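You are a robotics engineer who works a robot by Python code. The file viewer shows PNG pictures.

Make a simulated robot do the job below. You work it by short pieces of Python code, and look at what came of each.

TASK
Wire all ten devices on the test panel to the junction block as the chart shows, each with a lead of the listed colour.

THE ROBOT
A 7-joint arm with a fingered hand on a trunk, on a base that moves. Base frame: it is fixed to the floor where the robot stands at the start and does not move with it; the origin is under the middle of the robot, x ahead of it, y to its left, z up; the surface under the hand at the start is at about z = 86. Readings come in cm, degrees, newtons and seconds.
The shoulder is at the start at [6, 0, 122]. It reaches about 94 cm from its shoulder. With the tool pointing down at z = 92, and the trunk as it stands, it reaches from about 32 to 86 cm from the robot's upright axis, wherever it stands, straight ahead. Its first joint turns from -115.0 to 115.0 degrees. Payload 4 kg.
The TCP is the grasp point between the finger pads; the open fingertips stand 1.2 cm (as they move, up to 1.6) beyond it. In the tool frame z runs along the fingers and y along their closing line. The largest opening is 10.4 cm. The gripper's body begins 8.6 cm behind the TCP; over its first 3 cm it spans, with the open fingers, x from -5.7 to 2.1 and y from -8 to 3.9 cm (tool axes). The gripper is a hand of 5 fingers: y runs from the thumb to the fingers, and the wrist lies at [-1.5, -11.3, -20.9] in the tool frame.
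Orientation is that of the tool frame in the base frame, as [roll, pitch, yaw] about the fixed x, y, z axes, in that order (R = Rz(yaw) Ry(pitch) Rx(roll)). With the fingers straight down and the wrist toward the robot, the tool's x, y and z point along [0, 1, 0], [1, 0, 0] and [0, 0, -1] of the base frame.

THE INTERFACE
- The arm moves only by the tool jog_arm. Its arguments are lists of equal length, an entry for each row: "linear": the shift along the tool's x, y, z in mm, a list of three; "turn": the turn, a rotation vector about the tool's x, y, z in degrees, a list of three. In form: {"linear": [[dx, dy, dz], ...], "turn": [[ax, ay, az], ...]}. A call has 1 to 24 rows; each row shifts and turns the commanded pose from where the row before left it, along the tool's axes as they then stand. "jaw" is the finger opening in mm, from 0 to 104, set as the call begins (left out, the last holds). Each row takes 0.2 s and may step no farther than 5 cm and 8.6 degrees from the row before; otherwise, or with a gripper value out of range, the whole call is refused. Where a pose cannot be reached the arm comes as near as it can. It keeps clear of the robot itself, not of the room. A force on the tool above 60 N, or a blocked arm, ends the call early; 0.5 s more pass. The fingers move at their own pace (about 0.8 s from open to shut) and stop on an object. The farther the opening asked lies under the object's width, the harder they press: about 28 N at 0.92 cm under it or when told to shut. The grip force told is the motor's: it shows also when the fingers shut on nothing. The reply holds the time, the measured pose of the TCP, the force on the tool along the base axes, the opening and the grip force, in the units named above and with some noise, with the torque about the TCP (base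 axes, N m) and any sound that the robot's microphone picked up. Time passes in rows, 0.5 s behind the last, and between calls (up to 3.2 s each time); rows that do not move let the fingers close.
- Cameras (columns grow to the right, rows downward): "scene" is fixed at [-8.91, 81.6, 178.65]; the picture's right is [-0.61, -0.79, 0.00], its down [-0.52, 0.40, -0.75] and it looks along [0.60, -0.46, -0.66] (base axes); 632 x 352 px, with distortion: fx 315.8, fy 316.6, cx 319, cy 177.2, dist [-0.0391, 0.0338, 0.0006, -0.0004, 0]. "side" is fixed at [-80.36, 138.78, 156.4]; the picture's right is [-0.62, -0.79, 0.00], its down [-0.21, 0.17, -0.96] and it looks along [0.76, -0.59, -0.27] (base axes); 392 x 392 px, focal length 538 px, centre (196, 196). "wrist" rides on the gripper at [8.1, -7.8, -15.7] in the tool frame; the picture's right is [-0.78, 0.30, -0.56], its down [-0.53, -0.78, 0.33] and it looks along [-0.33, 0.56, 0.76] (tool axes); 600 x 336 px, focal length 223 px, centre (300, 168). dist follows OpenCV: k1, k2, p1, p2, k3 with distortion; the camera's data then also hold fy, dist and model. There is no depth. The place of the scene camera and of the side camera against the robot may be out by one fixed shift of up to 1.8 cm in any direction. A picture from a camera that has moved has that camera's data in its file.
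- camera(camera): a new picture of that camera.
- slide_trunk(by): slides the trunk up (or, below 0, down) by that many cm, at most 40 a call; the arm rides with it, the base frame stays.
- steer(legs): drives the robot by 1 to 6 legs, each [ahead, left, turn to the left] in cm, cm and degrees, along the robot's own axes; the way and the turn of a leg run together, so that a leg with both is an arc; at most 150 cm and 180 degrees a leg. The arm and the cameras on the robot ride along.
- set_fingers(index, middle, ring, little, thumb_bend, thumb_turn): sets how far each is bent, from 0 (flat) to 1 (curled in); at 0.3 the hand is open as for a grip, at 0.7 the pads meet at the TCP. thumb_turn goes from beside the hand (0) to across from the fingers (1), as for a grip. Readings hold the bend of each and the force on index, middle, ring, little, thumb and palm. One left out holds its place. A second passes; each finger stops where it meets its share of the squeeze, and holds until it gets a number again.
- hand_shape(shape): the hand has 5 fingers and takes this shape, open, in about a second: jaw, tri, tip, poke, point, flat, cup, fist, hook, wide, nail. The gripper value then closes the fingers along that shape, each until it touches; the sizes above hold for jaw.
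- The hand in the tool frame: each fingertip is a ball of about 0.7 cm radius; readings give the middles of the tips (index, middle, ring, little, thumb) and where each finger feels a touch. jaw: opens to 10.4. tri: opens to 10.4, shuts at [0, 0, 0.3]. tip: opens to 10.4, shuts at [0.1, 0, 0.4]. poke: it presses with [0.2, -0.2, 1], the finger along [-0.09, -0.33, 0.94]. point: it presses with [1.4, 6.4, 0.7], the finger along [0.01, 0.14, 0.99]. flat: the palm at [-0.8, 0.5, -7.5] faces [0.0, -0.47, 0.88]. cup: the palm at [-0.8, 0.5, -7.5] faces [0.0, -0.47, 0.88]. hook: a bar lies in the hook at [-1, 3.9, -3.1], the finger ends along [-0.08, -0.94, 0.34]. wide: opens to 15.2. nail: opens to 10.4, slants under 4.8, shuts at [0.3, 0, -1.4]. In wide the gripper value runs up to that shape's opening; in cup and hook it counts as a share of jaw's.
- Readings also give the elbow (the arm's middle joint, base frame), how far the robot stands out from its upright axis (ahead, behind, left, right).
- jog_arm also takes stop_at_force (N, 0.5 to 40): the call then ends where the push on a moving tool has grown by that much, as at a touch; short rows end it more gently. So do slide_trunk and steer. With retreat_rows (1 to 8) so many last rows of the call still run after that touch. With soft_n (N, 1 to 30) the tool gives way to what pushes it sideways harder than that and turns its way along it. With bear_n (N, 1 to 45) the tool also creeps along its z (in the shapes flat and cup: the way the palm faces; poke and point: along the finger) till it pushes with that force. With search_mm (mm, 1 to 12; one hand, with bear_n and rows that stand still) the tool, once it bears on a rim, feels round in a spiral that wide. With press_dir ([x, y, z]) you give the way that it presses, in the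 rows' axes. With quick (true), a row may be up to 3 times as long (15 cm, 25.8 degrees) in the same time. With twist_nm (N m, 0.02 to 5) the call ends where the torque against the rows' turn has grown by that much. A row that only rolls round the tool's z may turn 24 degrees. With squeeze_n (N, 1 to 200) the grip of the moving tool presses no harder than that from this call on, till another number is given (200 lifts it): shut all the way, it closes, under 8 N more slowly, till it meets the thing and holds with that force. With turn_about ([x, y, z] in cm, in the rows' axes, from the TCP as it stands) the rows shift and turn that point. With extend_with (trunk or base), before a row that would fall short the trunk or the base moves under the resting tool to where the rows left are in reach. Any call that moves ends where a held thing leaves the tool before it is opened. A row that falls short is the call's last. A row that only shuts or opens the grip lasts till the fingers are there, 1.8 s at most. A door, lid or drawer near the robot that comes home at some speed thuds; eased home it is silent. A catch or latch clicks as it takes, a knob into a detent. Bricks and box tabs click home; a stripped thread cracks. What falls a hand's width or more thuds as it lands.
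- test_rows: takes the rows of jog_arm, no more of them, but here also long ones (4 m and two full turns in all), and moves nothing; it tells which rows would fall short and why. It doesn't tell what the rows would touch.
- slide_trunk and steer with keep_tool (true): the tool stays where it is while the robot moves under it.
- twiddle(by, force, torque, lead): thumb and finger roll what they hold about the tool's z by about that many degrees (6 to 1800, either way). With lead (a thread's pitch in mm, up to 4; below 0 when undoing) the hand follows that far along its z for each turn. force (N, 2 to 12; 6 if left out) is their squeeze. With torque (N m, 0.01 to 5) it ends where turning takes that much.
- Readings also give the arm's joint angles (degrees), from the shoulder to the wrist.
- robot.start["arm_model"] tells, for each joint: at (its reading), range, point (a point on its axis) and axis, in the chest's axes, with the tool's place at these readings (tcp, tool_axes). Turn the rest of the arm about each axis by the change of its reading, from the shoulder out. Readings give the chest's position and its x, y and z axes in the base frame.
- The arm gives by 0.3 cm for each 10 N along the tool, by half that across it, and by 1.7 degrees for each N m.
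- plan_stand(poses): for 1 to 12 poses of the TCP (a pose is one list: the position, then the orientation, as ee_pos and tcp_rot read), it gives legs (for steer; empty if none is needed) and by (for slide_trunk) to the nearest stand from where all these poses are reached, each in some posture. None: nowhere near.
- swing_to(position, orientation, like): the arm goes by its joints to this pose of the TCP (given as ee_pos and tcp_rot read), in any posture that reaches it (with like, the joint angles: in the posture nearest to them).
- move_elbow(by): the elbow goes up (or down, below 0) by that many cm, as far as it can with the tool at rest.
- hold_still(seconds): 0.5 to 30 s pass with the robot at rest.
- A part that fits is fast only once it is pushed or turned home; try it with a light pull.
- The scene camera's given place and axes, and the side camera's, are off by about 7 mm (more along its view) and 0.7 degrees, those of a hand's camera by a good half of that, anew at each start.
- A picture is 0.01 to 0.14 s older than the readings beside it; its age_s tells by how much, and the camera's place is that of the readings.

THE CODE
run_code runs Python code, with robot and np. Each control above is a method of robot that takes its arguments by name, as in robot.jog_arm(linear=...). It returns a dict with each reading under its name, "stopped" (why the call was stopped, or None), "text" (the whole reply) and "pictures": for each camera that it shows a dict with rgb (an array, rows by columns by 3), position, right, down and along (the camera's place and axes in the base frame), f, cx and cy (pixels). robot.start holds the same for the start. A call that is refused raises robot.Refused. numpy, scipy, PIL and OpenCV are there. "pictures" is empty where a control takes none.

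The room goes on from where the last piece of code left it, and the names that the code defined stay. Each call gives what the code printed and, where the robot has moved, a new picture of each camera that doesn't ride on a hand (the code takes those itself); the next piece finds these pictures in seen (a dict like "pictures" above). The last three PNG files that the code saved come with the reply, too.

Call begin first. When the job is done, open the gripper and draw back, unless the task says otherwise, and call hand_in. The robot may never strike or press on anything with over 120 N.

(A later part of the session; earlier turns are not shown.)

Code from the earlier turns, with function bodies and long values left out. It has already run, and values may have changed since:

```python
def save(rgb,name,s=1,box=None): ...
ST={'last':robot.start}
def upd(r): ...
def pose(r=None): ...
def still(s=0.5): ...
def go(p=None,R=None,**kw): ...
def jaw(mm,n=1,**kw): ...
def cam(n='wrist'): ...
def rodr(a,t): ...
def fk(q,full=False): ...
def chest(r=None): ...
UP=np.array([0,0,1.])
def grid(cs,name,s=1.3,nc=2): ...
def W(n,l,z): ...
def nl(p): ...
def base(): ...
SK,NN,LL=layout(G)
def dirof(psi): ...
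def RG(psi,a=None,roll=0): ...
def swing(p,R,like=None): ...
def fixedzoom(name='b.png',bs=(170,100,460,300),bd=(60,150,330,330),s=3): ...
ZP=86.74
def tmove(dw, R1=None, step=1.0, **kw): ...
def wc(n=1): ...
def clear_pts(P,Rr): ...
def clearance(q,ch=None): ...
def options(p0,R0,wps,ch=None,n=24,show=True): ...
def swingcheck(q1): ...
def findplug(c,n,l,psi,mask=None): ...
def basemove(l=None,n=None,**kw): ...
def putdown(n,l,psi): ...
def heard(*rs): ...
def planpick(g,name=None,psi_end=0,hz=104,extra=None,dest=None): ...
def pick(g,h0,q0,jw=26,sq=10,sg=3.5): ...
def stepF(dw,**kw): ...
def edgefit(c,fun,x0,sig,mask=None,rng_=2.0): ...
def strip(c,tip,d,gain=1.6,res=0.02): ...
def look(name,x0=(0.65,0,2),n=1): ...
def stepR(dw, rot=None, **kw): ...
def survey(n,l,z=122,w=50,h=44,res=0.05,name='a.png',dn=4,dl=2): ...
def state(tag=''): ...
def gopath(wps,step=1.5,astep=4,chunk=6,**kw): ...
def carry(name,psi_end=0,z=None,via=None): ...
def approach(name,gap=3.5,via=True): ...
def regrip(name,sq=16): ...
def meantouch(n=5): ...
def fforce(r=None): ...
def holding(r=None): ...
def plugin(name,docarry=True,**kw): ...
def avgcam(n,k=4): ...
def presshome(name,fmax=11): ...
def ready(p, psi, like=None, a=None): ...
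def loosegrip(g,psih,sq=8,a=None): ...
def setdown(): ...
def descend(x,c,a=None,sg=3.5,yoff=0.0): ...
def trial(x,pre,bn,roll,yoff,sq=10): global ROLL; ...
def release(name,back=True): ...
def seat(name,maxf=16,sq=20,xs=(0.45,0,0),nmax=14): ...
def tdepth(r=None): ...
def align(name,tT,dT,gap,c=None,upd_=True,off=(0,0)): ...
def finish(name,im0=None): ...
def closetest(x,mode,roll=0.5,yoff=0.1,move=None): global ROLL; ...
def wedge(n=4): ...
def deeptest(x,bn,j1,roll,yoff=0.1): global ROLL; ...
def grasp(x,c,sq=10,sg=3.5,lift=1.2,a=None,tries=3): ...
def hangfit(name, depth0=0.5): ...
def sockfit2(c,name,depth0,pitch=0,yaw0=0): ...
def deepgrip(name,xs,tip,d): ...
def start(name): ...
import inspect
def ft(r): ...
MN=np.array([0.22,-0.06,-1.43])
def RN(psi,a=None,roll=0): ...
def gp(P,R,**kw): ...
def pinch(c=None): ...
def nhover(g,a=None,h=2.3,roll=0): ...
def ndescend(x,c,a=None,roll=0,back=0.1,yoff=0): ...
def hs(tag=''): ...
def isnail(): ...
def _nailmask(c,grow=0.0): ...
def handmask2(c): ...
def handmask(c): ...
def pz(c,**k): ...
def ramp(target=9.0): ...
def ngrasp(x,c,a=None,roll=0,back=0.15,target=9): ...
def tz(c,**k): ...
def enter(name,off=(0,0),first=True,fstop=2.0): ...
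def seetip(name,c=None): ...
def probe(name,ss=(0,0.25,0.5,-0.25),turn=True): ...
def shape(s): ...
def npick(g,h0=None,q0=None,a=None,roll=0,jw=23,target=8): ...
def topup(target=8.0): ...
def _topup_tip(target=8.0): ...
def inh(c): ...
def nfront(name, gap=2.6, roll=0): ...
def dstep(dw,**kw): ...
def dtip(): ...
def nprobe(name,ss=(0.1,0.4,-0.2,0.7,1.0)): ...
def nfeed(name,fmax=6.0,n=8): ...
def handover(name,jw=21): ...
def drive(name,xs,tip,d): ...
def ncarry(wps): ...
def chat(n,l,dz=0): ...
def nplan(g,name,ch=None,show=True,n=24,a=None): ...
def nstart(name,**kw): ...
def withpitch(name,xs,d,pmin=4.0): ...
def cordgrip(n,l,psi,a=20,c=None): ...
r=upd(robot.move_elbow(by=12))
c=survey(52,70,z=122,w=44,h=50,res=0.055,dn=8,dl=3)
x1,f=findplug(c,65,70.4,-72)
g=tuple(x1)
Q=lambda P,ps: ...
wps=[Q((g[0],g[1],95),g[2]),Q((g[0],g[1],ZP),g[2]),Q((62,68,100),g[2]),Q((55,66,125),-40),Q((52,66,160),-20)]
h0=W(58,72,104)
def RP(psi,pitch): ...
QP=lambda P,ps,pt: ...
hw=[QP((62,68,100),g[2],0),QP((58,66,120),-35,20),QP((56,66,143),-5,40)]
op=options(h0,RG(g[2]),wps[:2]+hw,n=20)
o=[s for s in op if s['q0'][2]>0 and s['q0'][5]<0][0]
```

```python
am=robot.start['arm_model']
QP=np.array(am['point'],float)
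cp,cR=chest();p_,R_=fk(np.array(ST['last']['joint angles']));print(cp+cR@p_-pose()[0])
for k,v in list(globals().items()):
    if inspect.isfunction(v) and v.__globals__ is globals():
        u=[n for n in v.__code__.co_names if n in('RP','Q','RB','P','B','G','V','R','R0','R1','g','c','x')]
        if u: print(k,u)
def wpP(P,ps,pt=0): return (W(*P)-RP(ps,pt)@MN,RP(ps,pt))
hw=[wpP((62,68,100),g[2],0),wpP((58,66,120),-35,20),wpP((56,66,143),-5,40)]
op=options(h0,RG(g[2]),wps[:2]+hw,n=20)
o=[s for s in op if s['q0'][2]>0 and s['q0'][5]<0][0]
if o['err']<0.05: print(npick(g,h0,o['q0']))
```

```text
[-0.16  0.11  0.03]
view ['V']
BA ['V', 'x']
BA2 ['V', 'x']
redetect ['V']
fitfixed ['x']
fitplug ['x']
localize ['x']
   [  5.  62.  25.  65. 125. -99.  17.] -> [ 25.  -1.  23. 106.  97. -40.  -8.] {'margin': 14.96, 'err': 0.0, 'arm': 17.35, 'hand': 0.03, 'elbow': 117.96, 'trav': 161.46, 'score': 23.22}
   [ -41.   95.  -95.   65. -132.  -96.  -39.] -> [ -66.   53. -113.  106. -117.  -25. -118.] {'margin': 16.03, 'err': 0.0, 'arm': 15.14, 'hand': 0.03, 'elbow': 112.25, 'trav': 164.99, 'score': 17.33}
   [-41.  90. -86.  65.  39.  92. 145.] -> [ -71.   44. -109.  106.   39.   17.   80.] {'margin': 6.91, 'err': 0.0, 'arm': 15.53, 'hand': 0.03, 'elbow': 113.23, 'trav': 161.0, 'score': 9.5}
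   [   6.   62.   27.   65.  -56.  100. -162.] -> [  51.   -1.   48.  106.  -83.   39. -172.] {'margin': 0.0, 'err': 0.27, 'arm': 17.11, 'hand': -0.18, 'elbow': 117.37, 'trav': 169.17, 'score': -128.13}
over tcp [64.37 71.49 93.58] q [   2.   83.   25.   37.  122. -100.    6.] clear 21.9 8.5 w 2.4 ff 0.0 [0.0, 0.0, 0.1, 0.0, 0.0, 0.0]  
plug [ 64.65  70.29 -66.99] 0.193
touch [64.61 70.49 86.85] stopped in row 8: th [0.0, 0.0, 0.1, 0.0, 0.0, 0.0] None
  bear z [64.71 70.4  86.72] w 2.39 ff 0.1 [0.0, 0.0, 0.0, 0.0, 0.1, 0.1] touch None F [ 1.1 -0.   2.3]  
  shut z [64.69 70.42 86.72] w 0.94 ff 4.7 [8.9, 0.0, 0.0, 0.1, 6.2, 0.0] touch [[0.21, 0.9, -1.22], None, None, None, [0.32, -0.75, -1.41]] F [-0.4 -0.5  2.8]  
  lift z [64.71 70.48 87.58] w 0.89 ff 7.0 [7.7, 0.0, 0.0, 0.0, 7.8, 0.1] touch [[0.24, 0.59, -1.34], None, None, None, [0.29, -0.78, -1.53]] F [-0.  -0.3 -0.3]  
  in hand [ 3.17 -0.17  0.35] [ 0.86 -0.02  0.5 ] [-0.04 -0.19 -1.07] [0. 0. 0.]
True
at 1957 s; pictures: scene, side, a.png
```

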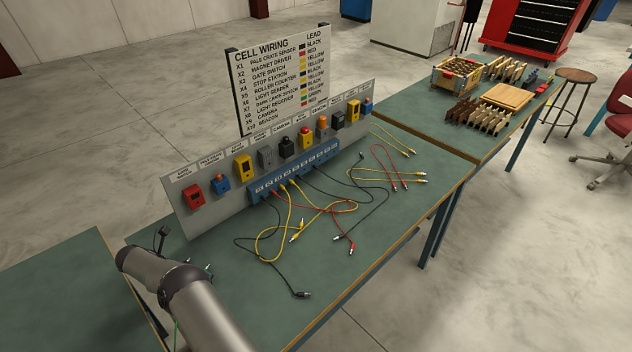

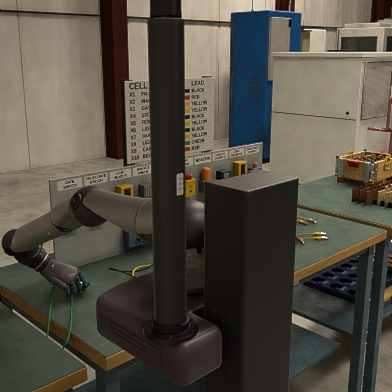

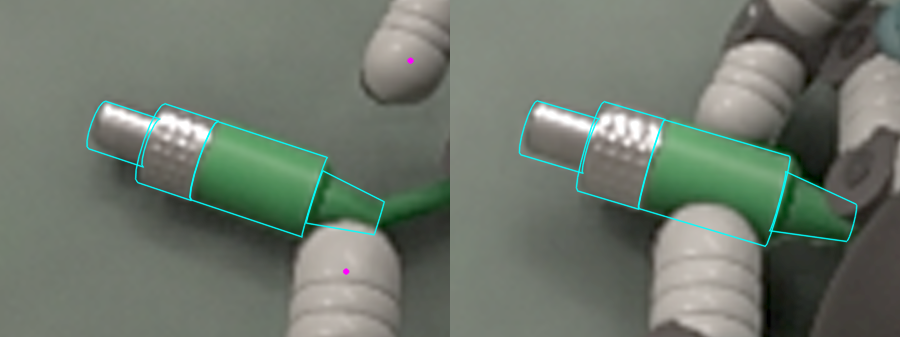

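```python
for w in hw:
    ok=gopath([w],step=1.2);hs();state()
    if not ok: break
if ok:
    r=upd(robot.slide_trunk(by=16));still(2);hs();print(base())
```

```text
z [61.99 68.05 99.79] w 0.89 ff 7.1 [7.7, 0.0, 0.0, 0.0, 7.7, 0.1] touch [[0.36, 0.65, -1.33], None, None, None, [0.3, -0.77, -1.48]] F [0.6 0.4 0.3]  
 tcp [62.14 67.54 98.44] q [  9.  73.  28.  50. 120. -99.   7.] clear 22.3 9.1 w 0.89 ff 7.1 [7.7, 0.0, 0.0, 0.0, 7.7, 0.1]  
 z [ 57.81  65.84 120.11] w 0.89 ff 6.9 [7.7, 0.1, 0.0, 0.0, 7.7, 0.0] touch [[0.25, 0.57, -1.27], None, None, None, [0.3, -0.77, -1.54]] F [ 0.   0.3 -0.8]  
 tcp [ 58.56  65.24 119.02] q [ 15.  34.  27.  95. 102. -79.   7.] clear 42.2 19.9 w 0.89 ff 6.9 [7.7, 0.1, 0.0, 0.0, 7.7, 0.0]  
 z [ 56.05  65.84 143.13] w 0.89 ff 7.8 [7.8, 0.1, 0.1, 0.1, 7.7, 0.1] touch [[0.35, 0.62, -1.3], None, None, None, [0.31, -0.83, -1.46]] F [-0.1 -0.5 -0.9]  
 tcp [ 57.31  65.66 142.44] q [ 27.  -1.  25. 106.  97. -40.  -8.] clear 54.8 33.5 w 0.89 ff 7.8 [7.8, 0.1, 0.1, 0.1, 7.7, 0.1]  
 z [ 56.04  65.86 159.12] w 0.89 ff 7.5 [7.7, 0.1, 0.0, 0.1, 7.8, 0.1] touch [[0.34, 0.57, -1.29], None, None, None, [0.31, -0.78, -1.51]] F [ 0.   0.2 -0.5]  
[ -1.06  79.81   0.16 137.91]
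at 1976 s; pictures: scene, side
```

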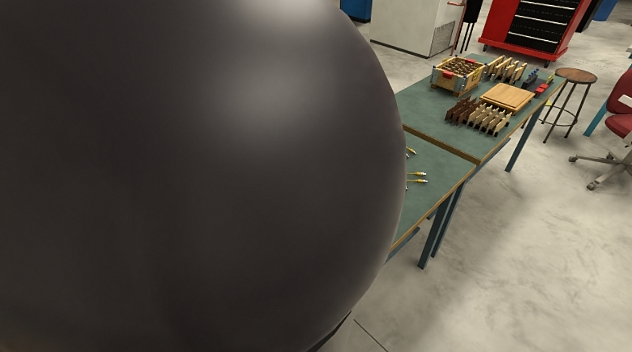

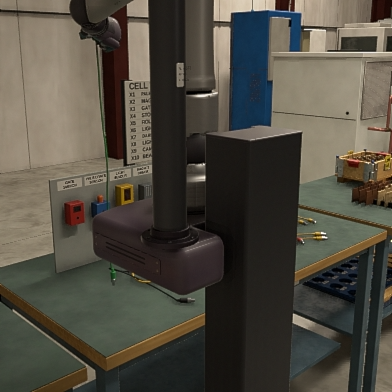

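```python
basemove(l=45,n=-2);hs();basemove(l=16,n=-2.5);still(3);hs();state()
c=wc(2);save(c['rgb'],'a.png',1.5);fixedzoom('b.png',bs=(200,100,470,320),bd=(60,100,340,330),s=3)
```

```text
base [ -2.1   45.21   0.02 138.08] None
 z [ 55.04  31.17 158.96] w 0.89 ff 7.3 [7.6, 0.0, 0.1, 0.0, 7.8, 0.0] touch [[0.31, 0.61, -1.24], None, None, None, [0.29, -0.83, -1.59]] F [-0.2  0.   0. ]  
base [ -2.54  16.09   0.11 138.  ] None
 z [ 54.61   2.15 159.11] w 0.89 ff 7.6 [7.7, 0.0, 0.0, 0.0, 7.7, 0.0] touch [[0.33, 0.57, -1.36], None, None, None, [0.32, -0.8, -1.42]] F [ 0.1 -0.1 -0.6]  
 tcp [ 55.87   1.97 158.42] q [ 28.  -1.  26. 105.  98. -40.  -8.] clear 55.9 29.2 w 0.89 ff 7.6 [7.7, 0.0, 0.0, 0.0, 7.7, 0.0]
at 1989 s; pictures: scene, side, a.png, b.png
```

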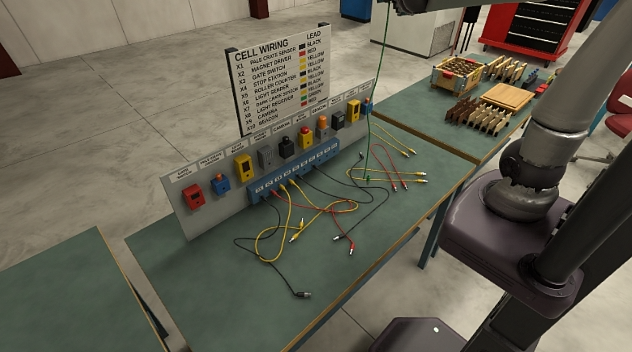

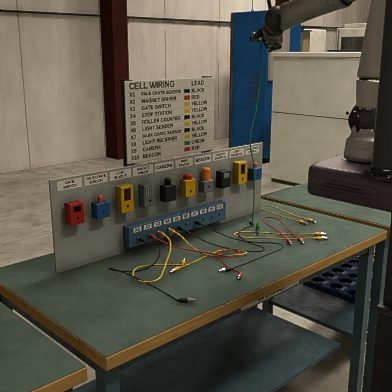

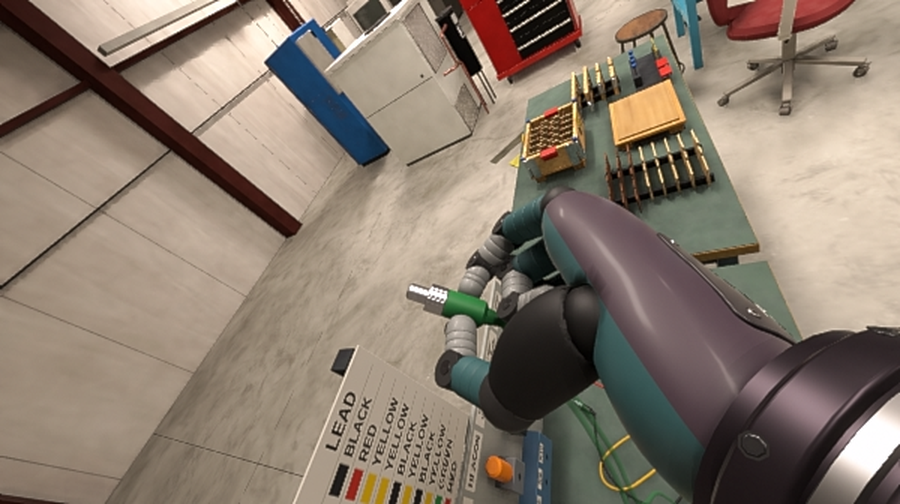

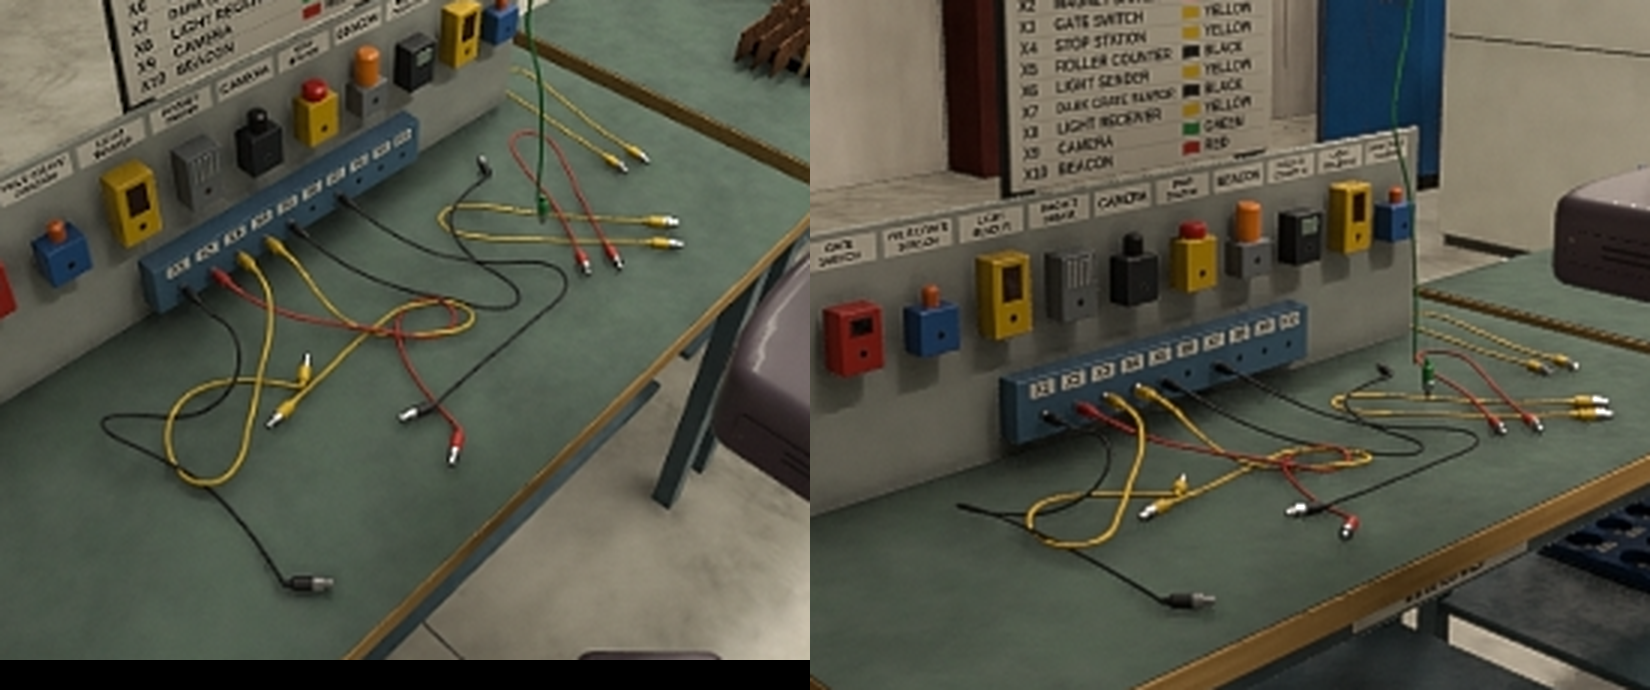

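```python
def lower(dz,pt=None):
    P=nl(pinch());P[2]-=dz;ST['pt']=ST.get('pt',40) if pt is None else pt
    return gopath([wpP(P,-5 if ST['pt']>0 else 0,ST['pt'])],step=1.2)
ST['pt']=40
basemove(l=34,n=-17);still(8)
upd(robot.slide_trunk(by=-6));still(1);upd(robot.slide_trunk(by=-5));hs('1')
s1=cam('scene')['rgb']
basemove(l=25);upd(robot.slide_trunk(by=-5));lower(5);hs('2')
basemove(l=15);lower(10,30);hs('3');state()
fixedzoom('b.png',bs=(200,100,470,320),bd=(60,100,340,330),s=3)
```

```text
base [-16.93  33.96   0.   137.89] None
1 z [ 40.07  19.7  148.1 ] w 0.81 ff 6.7 [7.9, 0.0, 0.0, 0.0, 7.9, 0.0] touch [[0.33, 0.59, -1.32], None, None, None, [0.21, -0.82, -1.47]] F [-0.5  0.2 -0.7]  
base [-17.03  25.12  -0.   126.98] None
2 z [ 40.23  10.88 138.14] w 0.81 ff 7.6 [8.0, 0.0, 0.0, 0.0, 7.9, 0.0] touch [[0.29, 0.54, -1.31], None, None, None, [0.15, -0.73, -1.43]] F [-0.1  0.3 -0.4]  
base [-16.89  14.93  -0.   122.22] None
3 z [ 40.25   0.72 128.32] w 0.82 ff 7.3 [7.7, 0.0, 0.0, 0.0, 7.7, 0.0] touch [[0.24, 0.64, -1.25], None, None, None, [0.33, -0.77, -1.45]] F [ 0.1 -0.1 -0.1]  
 tcp [ 41.37   0.57 127.41] q [ 26.  11.  25. 116.  83. -43.   8.] clear 55.5 38.7 w 0.82 ff 7.3 [7.7, 0.0, 0.0, 0.0, 7.7, 0.0]
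at 2016 s; pictures: scene, side, b.png
```

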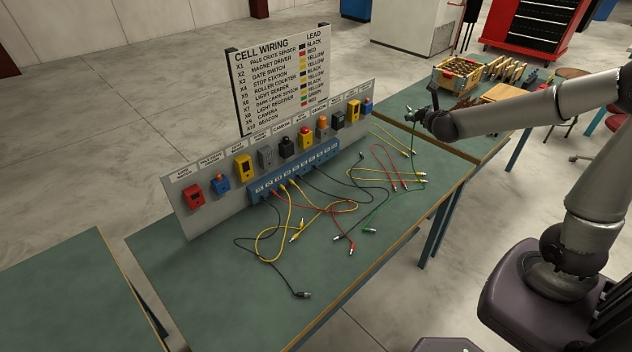

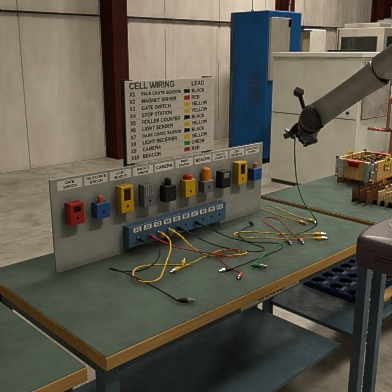

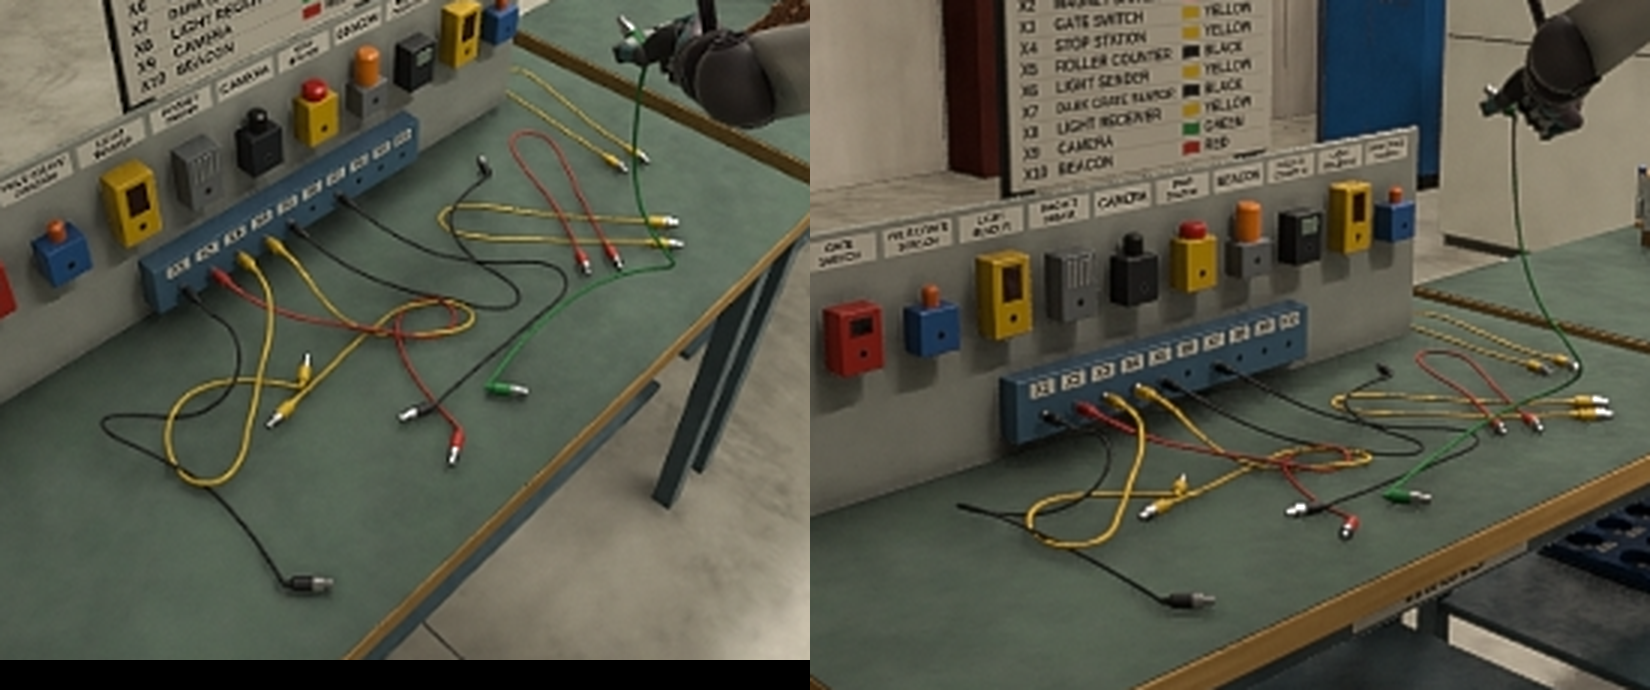

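```python
basemove(l=14,n=-9);lower(6,20);basemove(l=13,n=-2.5);lower(8,10);hs('4');state()
s1=cam('scene')['rgb']
ok=ncarry([((63,0,104),0),((69,1.2,95),0)]);state()
if ok: im0=nfront('X9');save(im0,'a.png')
fixedzoom('b.png',bs=(200,100,470,320),bd=(60,100,340,330),s=3)
```

```text
base [ -9.16  14.02   0.   122.21] None
base [ -2.37  13.18   0.   122.34] None
4 z [ 54.73  -1.2  114.17] w 0.81 ff 6.8 [7.9, 0.0, 0.1, 0.0, 7.9, 0.0] touch [[0.32, 0.57, -1.29], None, None, None, [0.17, -0.76, -1.55]] F [0.2 0.4 0.2]  
 tcp [ 55.48  -1.33 112.94] q [ 23.  27.  24. 113.  88. -47.  -2.] clear 43.2 22.2 w 0.81 ff 6.8 [7.9, 0.0, 0.1, 0.0, 7.9, 0.0]  
 carry z [ 63.    -0.05 103.93] w 0.81 ff 7.3 [7.9, 0.1, 0.0, 0.1, 7.9, 0.0] touch [[0.37, 0.63, -1.3], None, None, None, [0.18, -0.84, -1.42]] F [-0.2 -0.3  0.3]  
 carry z [68.9   1.34 95.07] w 0.81 ff 7.0 [7.9, 0.0, 0.0, 0.0, 7.8, 0.0] touch [[0.34, 0.65, -1.24], None, None, None, [0.15, -0.75, -1.47]] F [-0.1  0.  -0.3]  
 tcp [69.42  1.28 93.72] q [ 13.  66.  20.  76.  87. -49. -15.] clear 24.5 6.1 w 0.81 ff 7.0 [7.9, 0.0, 0.0, 0.0, 7.8, 0.0]  
  front: tip [-3.32  0.08 -0.17] yaw 0.5 F [ 0.3 -0.1 -0.4] 5.6
 loc [('beacon', 0.75), ('X8', 0.93), ('X9', 0.92), ('X10', 0.94)] shift [0.03 0.1  0.08] res 0.4
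  front: tip [-2.58  0.04  0.14] yaw -0.0 F [-0.  -0.  -0.2] 5.2
at 2034 s; pictures: scene, side, a.png, b.png
```

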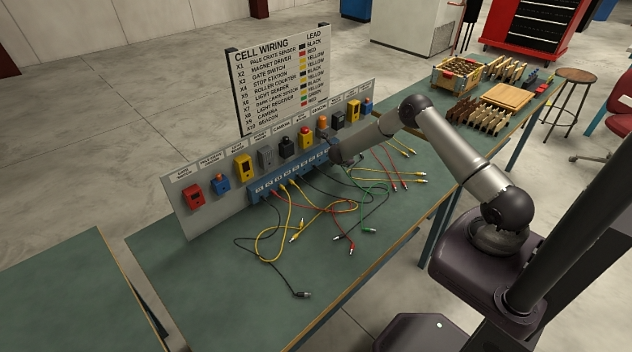

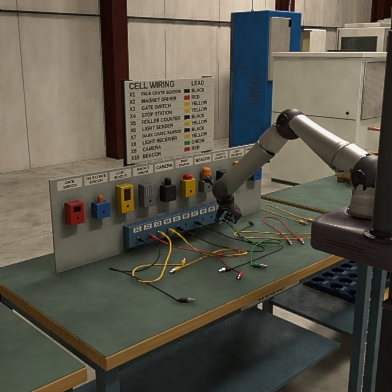

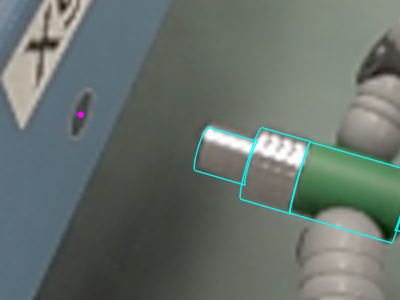

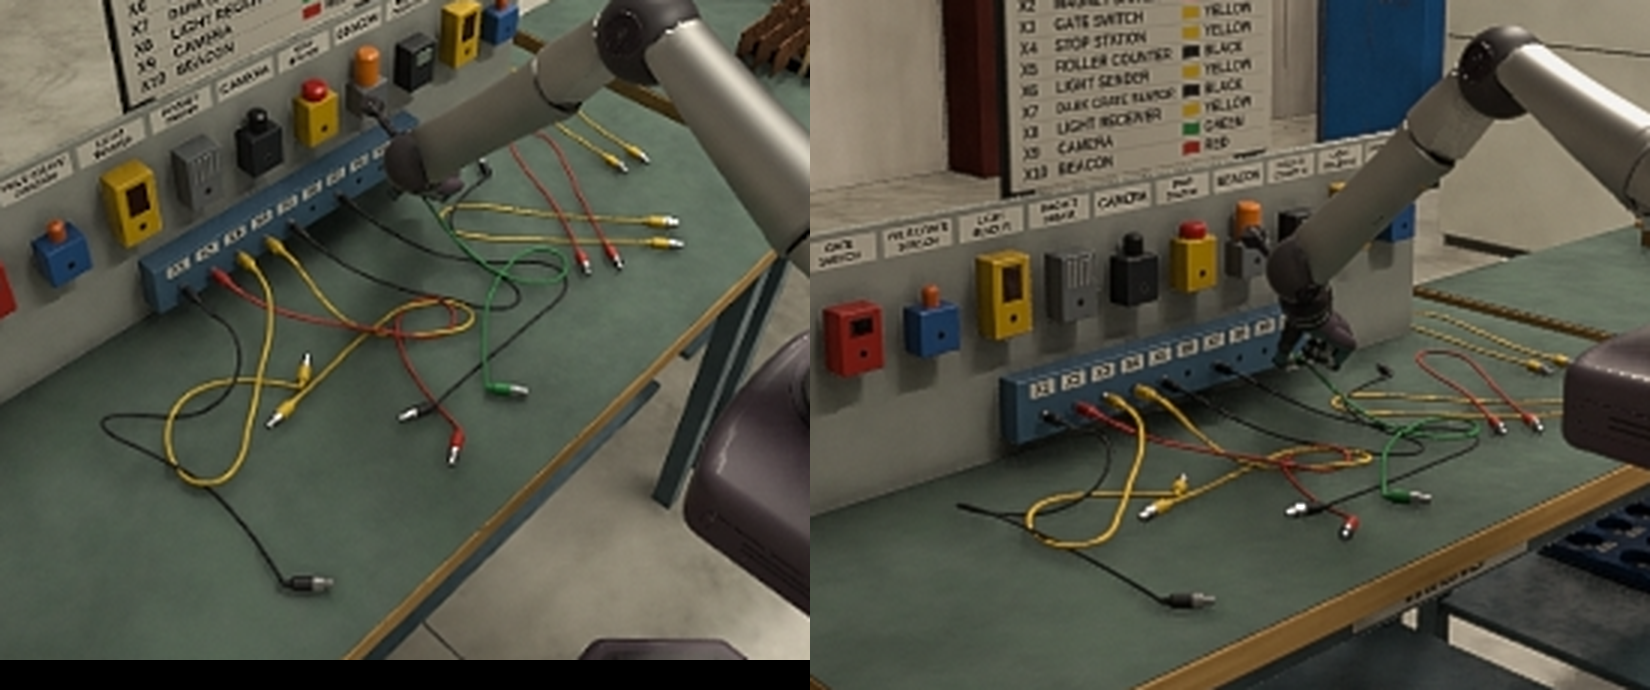

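```python
ok,ims=nprobe('X9',(0.1,0.3,-0.1,0.5,0.7));ims=[im0]+ims
if ok:
    ok,i2=nfeed('X9',fmax=8,n=6);ims+=i2
grid(ims,'a.png',1,3);print(ok)
```

```text
probe 0.1 steps 4 tip [ 0.2   0.14 -0.09] yaw 3.6 F [-2.36  0.2  -0.23] 8.4 0.84
  probe 0.3 steps 3 tip [ 0.04 -0.13 -0.27] yaw 2.2 F [-3.02 -0.13 -0.47] 10.2 0.85
  probe -0.1 steps 4 tip [0.23 0.16 0.09] yaw 2.7 F [-2.23 -0.67 -0.31] 9.3 0.82
  feed: pinch [-3.1  -0.03  0.16] tip [0.27 0.31 0.01] yaw 5.1 F [-3.45 -0.06 -0.12] 9.7 0.77 
  feed: pinch [-2.97 -0.06  0.08] tip [0.41 0.31 0.02] yaw 4.8 F [-4.4  -0.53  0.32] 9.8 0.77 
  feed: pinch [-2.84 -0.07  0.09] tip [0.49 0.29 0.03] yaw 5.1 F [-5.39 -0.75  0.18] 9.9 0.77 
  feed: pinch [-2.71 -0.09  0.1 ] tip [0.53 0.18 0.03] yaw 4.4 F [-7.54 -0.37  0.16] 9.8 0.78 
True
at 2059 s; pictures: scene, side, a.png
```

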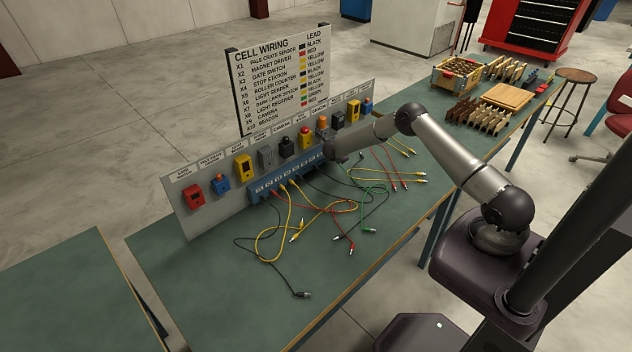

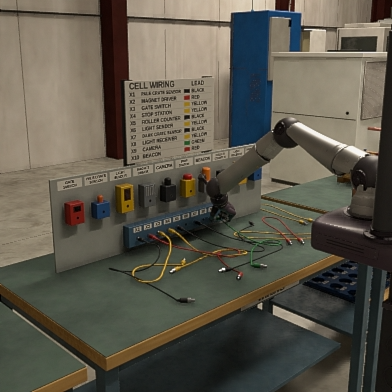

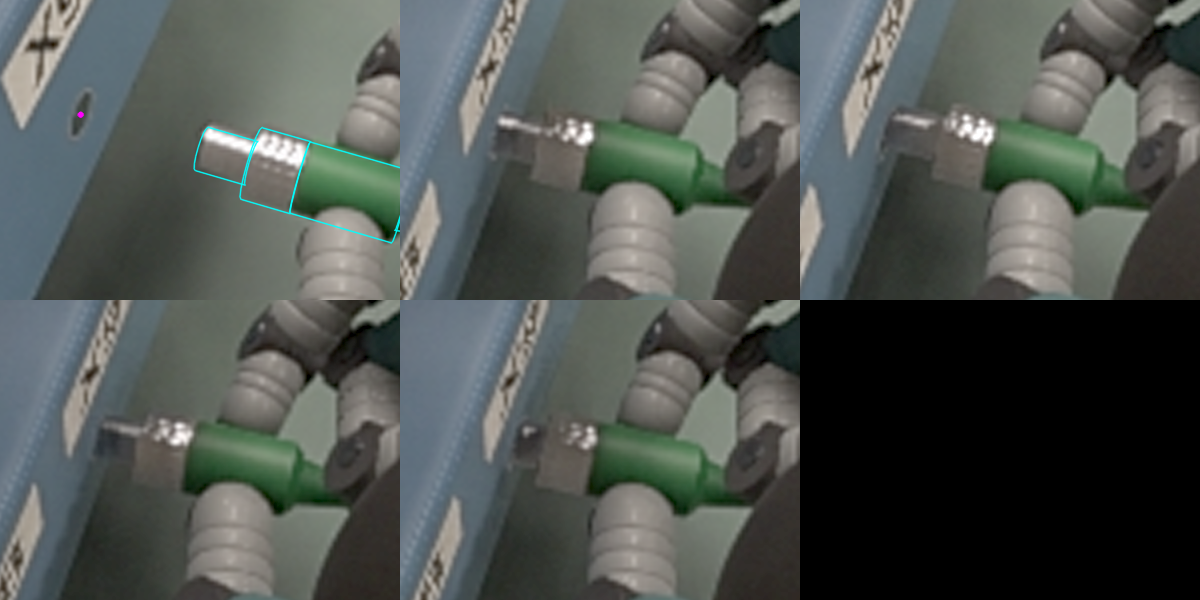

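```python
def complete(name):
    xs,tip,d,ims=handover(name)
    if not(0.25<xs[0]<0.85) or abs(xs[2])>10: save(np.hstack(ims),'a.png');print('!! odd hang');return False
    tip,d=withpitch(name,xs,d)
    ok,im=drive(name,xs,tip,d)
    save(np.hstack([np.vstack(ims)]+im),'a.png');print('RESULT',name,ok);state();return ok
complete('X9')
```

```text
hang: views [ 0.59 -0.03  3.86] [ 0.59 -0.04  3.47] pitch -1.2 yaw 3.4 -> [ 0.57 -0.03  3.33]
   deep grip w 0.71 [11.3, 0.0, 0.1, 0.1, 11.5, 0.0] (array([ 0.12, -0.01]), array([0.35, 0.14])) [-0.19 -0.06  0.12]
   seen [ 0.67 -0.05  1.9 ] pinch [-2.84 -0.05 -0.22] | push 0.1 [-5.77 -0.27 -0.2 ] 18.4  
   seen [ 0.72 -0.03 -0.29] pinch [-2.84  0.04 -0.29] | push 0.24 [-10.17  -0.14  -0.57] 19.0  
   seen [ 0.75 -0.01  0.61] pinch [-2.71 -0.   -0.29] | push 0.24 [-12.03  -0.32  -1.22] 19.5  
   seen [0.77 0.01 1.  ] pinch [-2.55 -0.03 -0.41] | push 0.24 [-10.97  -1.    -1.22] 19.3 snap 
   seen [ 1.09  0.02 -1.96] pinch [-2.24  0.11 -0.47] | push 0.2 [-13.52  -0.13  -1.56] 19.3  
 released; depth fit [ 1.12  0.04 -0.39]   
RESULT X9 True
 tcp [71.81  1.12 94.48] q [ 11.  68.  21.  70.  88. -53. -11.] clear 22.6 4.3 w 2.56 ff 0.1 [0.0, 0.0, 0.0, 0.0, 0.0, 0.0]
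at 2096 s; pictures: scene, side, b.png, a.png
```

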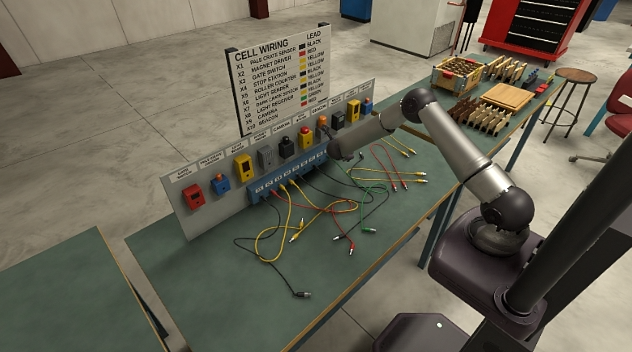

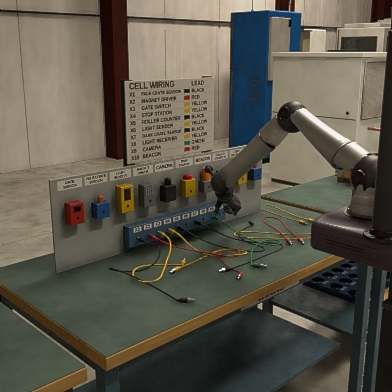

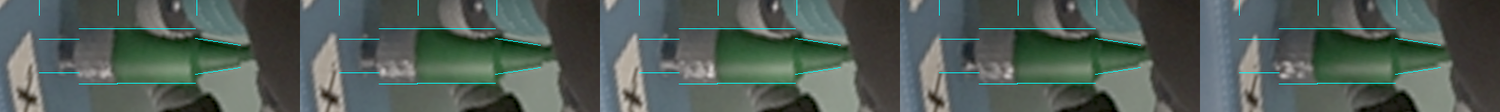

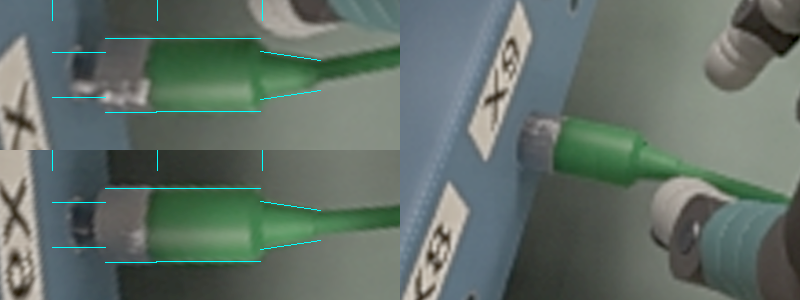

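```python
go(W(58,0,106),RG(0),step=2.5);basemove(l=-12,n=-4)
c=survey(40,-24,z=126,w=64,h=54,res=0.055,dn=15,dl=11);save(c['rgb'],'b.png',1.6)
```

```text
base [ -4.2  -12.09   0.14 122.28] None
survey tcp [ 36.46 -25.84 106.84] q [ 71.  16.  47. 132. 141. -18. -68.] clear 49.1 20.1 w 2.56 ff 0.0 [0.0, 0.0, 0.0, 0.0, 0.0, 0.1]
at 2103 s; pictures: scene, side, a.png, b.png
```

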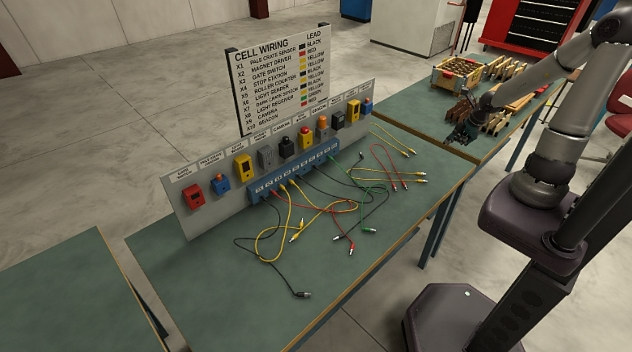

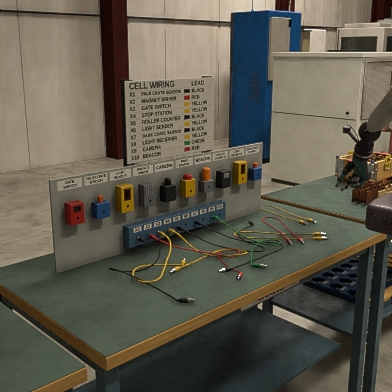

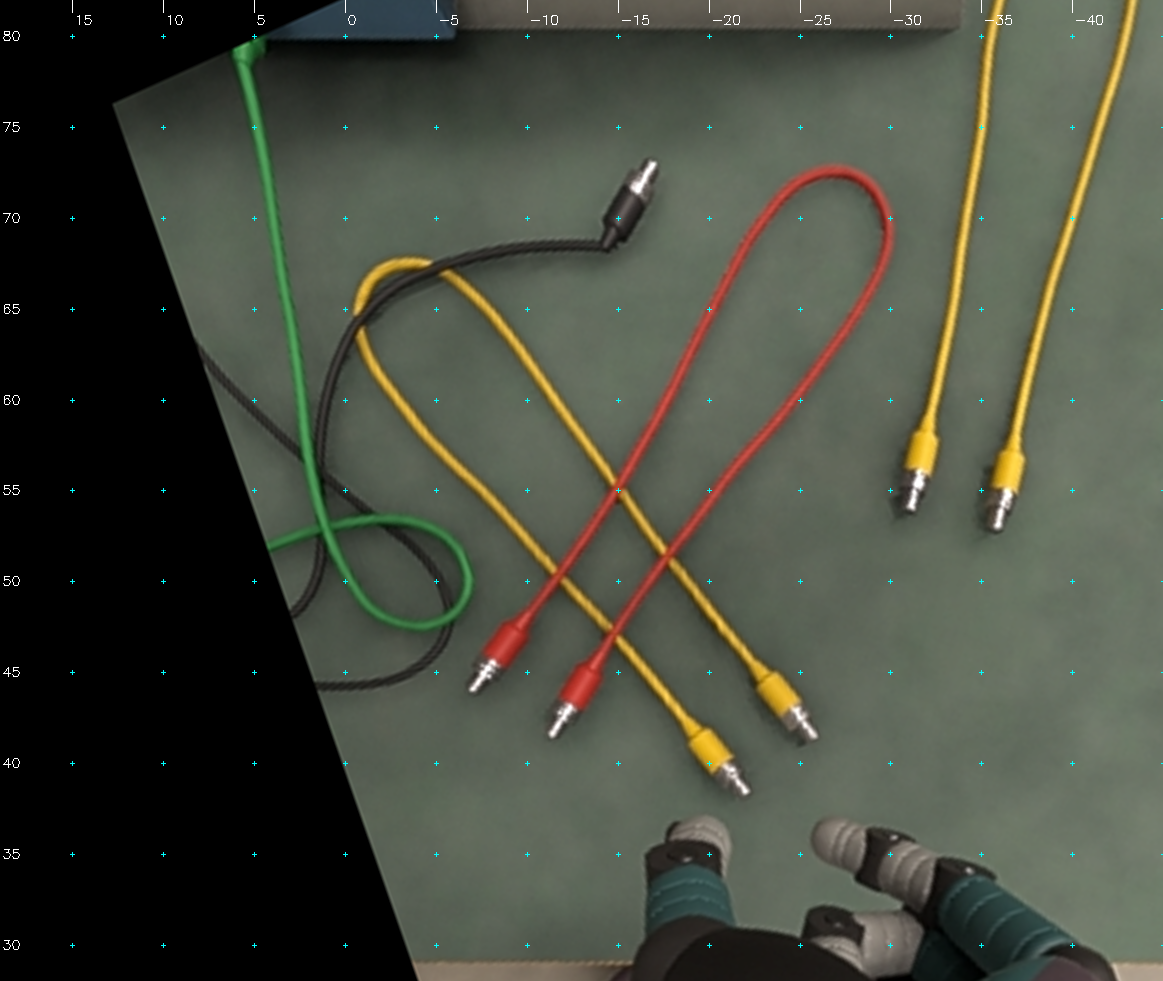

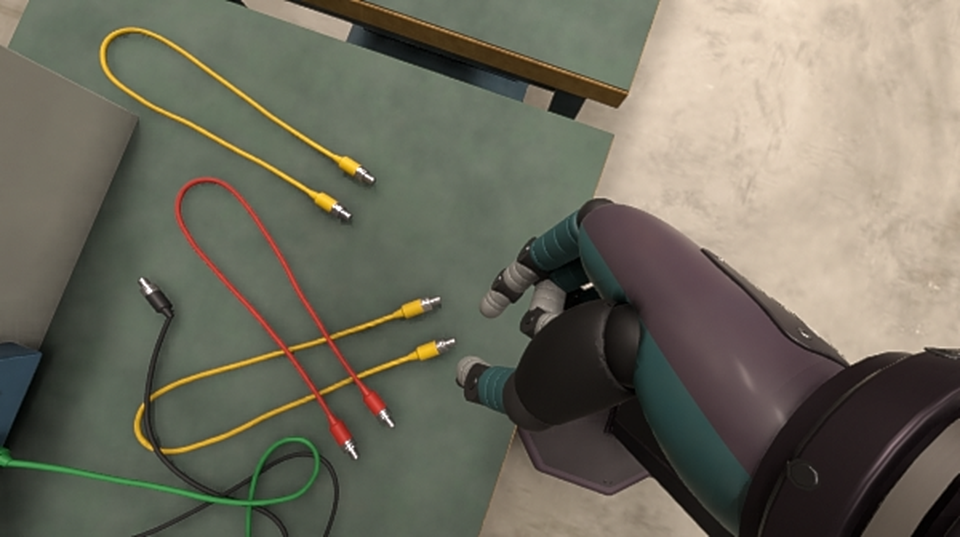

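```python
x1,f=findplug(c,56.9,-31.8,171);print(x1,f);g=tuple(x1)
def nplan2(g,after,ch=None,n=20,show=2,hz=104):
    h0=W(min(g[0],56),g[1],hz)
    wps=[wpP((g[0],g[1],95),g[2]),wpP((g[0],g[1],ZP),g[2])]+[wpP(P,ps) for P,ps in after]
    op=options(h0,RG(g[2]),wps,ch,n=n,show=False)
    for s_ in op[:show]: print('  ',s_['q0'].round(0),'->',s_['q'].round(0),{k:round(float(v),2) for k,v in s_.items() if k not in('q','q0')})
    return h0,op
after=[((56,-32,94),g[2]),((47,-29,98),130),((45,-24,102),85),((47,-20,104),40),((50,-18,104),0)]
for bn,bl in((-2,-25),(-2,-35),(-2,-15)):
    print(bn,bl);nplan2(g,after,chat(bn,bl))
```

```text
[ 57.07 -31.61 164.54] 0.3590357800522788
-2 -25
   [ 33.  75.  41.  42.   1.  97. -72.] -> [  25.   72.   73.  112.   72. -104.    4.] {'margin': 10.7, 'err': 0.0, 'arm': 16.93, 'hand': 0.02, 'elbow': 119.73, 'trav': 231.99, 'score': 19.25}
   [  40.   93.   93.   42.  134. -104.  126.] -> [ -7. 146. 147. 112. 137. 115.  98.] {'margin': 0.0, 'err': 1.36, 'arm': 1.86, 'hand': 0.02, 'elbow': 91.86, 'trav': 348.96, 'score': -716.85}
-2 -35
   [  -0.   68.  -25.   52. -120. -100.   91.] -> [-89.  87. -84. 100.  49.  55. 104.] {'margin': 19.28, 'err': 0.0, 'arm': 19.53, 'hand': 0.02, 'elbow': 123.81, 'trav': 284.72, 'score': 30.86}
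   [ 35.  82.  69.  52. -22.  88. -54.] -> [-12.  49.  36. 100. 103. -78.   8.] {'margin': 19.29, 'err': 0.0, 'arm': 14.57, 'hand': 0.02, 'elbow': 117.14, 'trav': 236.81, 'score': 24.32}
-2 -15
at 2103 s; pictures: none, as the robot has not moved
```

```python
go(W(50,-16,110),RG(30),step=2.5);basemove(l=-33,n=-3.3)
h0,op=nplan2(g,after,n=30,show=4)
o=[s for s in op if s['q'][2]>0 and s['q'][5]<0 and s['err']<0.02][0];print(o['q0'].round(0),swingcheck(o['q0']))
q0=np.array(ST['last']['joint angles']);print(q0)
print([nl(clearance(q0+(o['q0']-q0)*t)[3][3]).round(0).tolist() for t in np.linspace(0,1,5)])
print(npick(g,h0,o['q0']))
```

```text
base [ -3.21 -32.9    0.14 122.3 ] None
   [ 32.  80.  61.  46. -15.  91. -59.] -> [ -2.  54.  46. 101.  95. -84.   8.] {'margin': 20.68, 'err': 0.0, 'arm': 15.25, 'hand': 0.03, 'elbow': 117.89, 'trav': 222.31, 'score': 27.36}
   [   2.   71.  -25.   46. -120. -103.   93.] -> [-86.  84. -82. 101.  47.  50. 103.] {'margin': 17.17, 'err': 0.0, 'arm': 18.97, 'hand': 0.03, 'elbow': 122.19, 'trav': 277.7, 'score': 27.11}
   [ 16.  69.  10.  46.  31.  94. -78.] -> [-70.  54. -47. 101. 164. -40. -30.] {'margin': 0.0, 'err': 0.07, 'arm': 18.16, 'hand': 0.03, 'elbow': 123.0, 'trav': 339.64, 'score': -25.05}
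   [ 35.  94.  94.  46. 133. -98. 133.] -> [-18. 140. 147. 102. 137. 115. 107.] {'margin': 0.0, 'err': 1.35, 'arm': 2.8, 'hand': 0.03, 'elbow': 92.88, 'trav': 339.06, 'score': -706.87}
[ 32.  80.  61.  46. -15.  91. -59.] (np.float64(26.88936857831994), np.float64(10.682199584672905), np.float64(103.99997686018985), np.float64(58.104136111446486))
[ 26.6  21.6  27.9 127.   56.9 -28.2   2.9]
[[14.0, -39.0, 155.0], [21.0, -43.0, 151.0], [26.0, -46.0, 144.0], [30.0, -49.0, 137.0], [32.0, -51.0, 128.0]]
over tcp [ 57.95 -31.95  93.52] q [ 28.  88.  55.  40. -16.  84. -69.] clear 21.9 8.2 w 2.29 ff 0.1 [0.0, 0.1, 0.0, 0.0, 0.0, 0.1]  
plug [ 56.97 -31.63 164.76] 0.384
touch [ 56.94 -31.59  87.75] stopped in row 3: th [0.1, 0.0, 0.1, 0.1, 1.3, 0.0] [None, None, None, None, [-0.41, -4.59, -1.3]]
  bear z [ 56.86 -31.64  87.68] w 2.39 ff 0.1 [0.0, 0.0, 0.0, 0.1, 2.1, 0.0] touch [None, None, None, None, [-0.46, -4.6, -1.38]] F [0.1 0.7 1.8]  
!! odd touch
None
at 2124 s; pictures: scene, side, a.png
```

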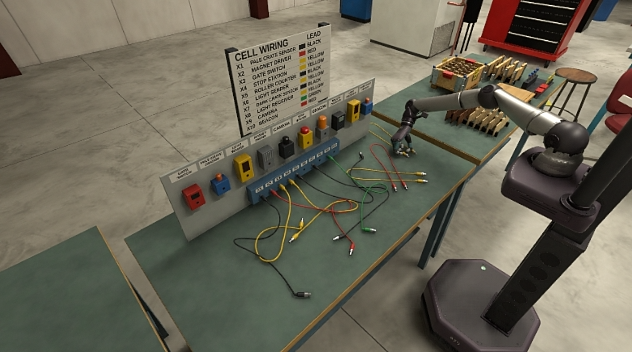

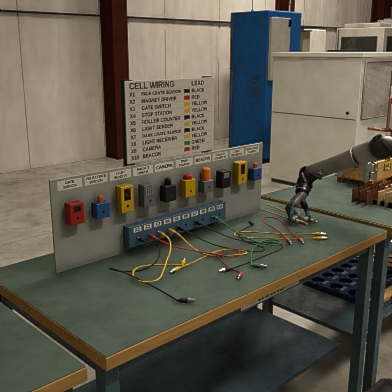

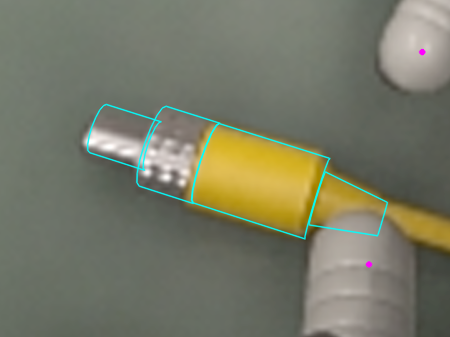

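```python
tmove(UP*4,step=1)
def npick(g,h0=None,q0=None,a=None,roll=0,jw=22,target=8,back=0.15,hz=95):
    if q0 is not None:
        a_,h,zmin,nmax=swingcheck(q0)
        if min(a_,h)<6 or zmin<97: print('!! swing too close',a_,h,zmin);return None
        swing(h0,RG(g[2]),q0)
    shape('nail');jaw(jw,2)
    gp(W(g[0],g[1],hz)-dirof(g[2])*1.5,RN(g[2],a,roll),step=2);state('over')
    x,c,im=nhover(g,a=a,roll=roll)
    if np.hypot(x[0]-g[0],x[1]-g[1])>1.2 or abs(x[2]-g[2])>15: print('!! plug not where expected');save(im,'a.png');return None
    im2=ngrasp(x,c,a=a,roll=roll,target=target,back=back)
    if im2 is None: save(im,'a.png');return None
    save(np.hstack([im,im2]),'a.png');return holding()
g=(56.1,-36.4,165)
print(npick(g,back=0.4,jw=21,hz=92))
```

```text
over tcp [ 57.26 -36.66  90.67] q [ 31.  90.  52.  37. -15.  87. -74.] clear 19.1 5.5 w 2.12 ff 0.0 [0.0, 0.1, 0.0, 0.0, 0.0, 0.0]  
plug [ 55.74 -36.26 164.28] 0.377
touch [ 56.09 -36.42  86.75] stopped in row 8: th [0.0, 0.0, 0.0, 0.0, 0.5, 0.1] [None, None, None, None, [-0.2, -2.08, -0.64]]
  bear z [ 56.13 -36.44  86.77] w 2.17 ff 0.0 [0.0, 0.0, 0.1, 0.1, 2.4, 0.0] touch [None, None, None, None, [-0.23, -2.17, -0.77]] F [ 0.3 -0.9  2.9]  
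  shut z [ 56.02 -36.41  86.69] w 0.96 ff 5.2 [7.9, 0.0, 0.0, 0.0, 6.6, 0.1] touch [[0.23, 0.81, -1.2], None, None, None, [0.33, -0.93, -1.43]] F [ 0.2 -0.   2.6]  
  lift z [ 56.15 -36.3   87.48] w 0.92 ff 7.7 [7.4, 0.0, 0.0, 0.0, 7.3, 0.0] touch [[0.35, 0.63, -1.42], None, None, None, [0.18, -0.86, -1.51]] F [-0.1 -0.2 -0.2]  
  in hand [ 3.5  -0.07  0.49] [0.86 0.03 0.5 ] [-0.01  0.04  1.39] [0.01 0.   0.  ]
True
at 2141 s; pictures: scene, side, a.png
```

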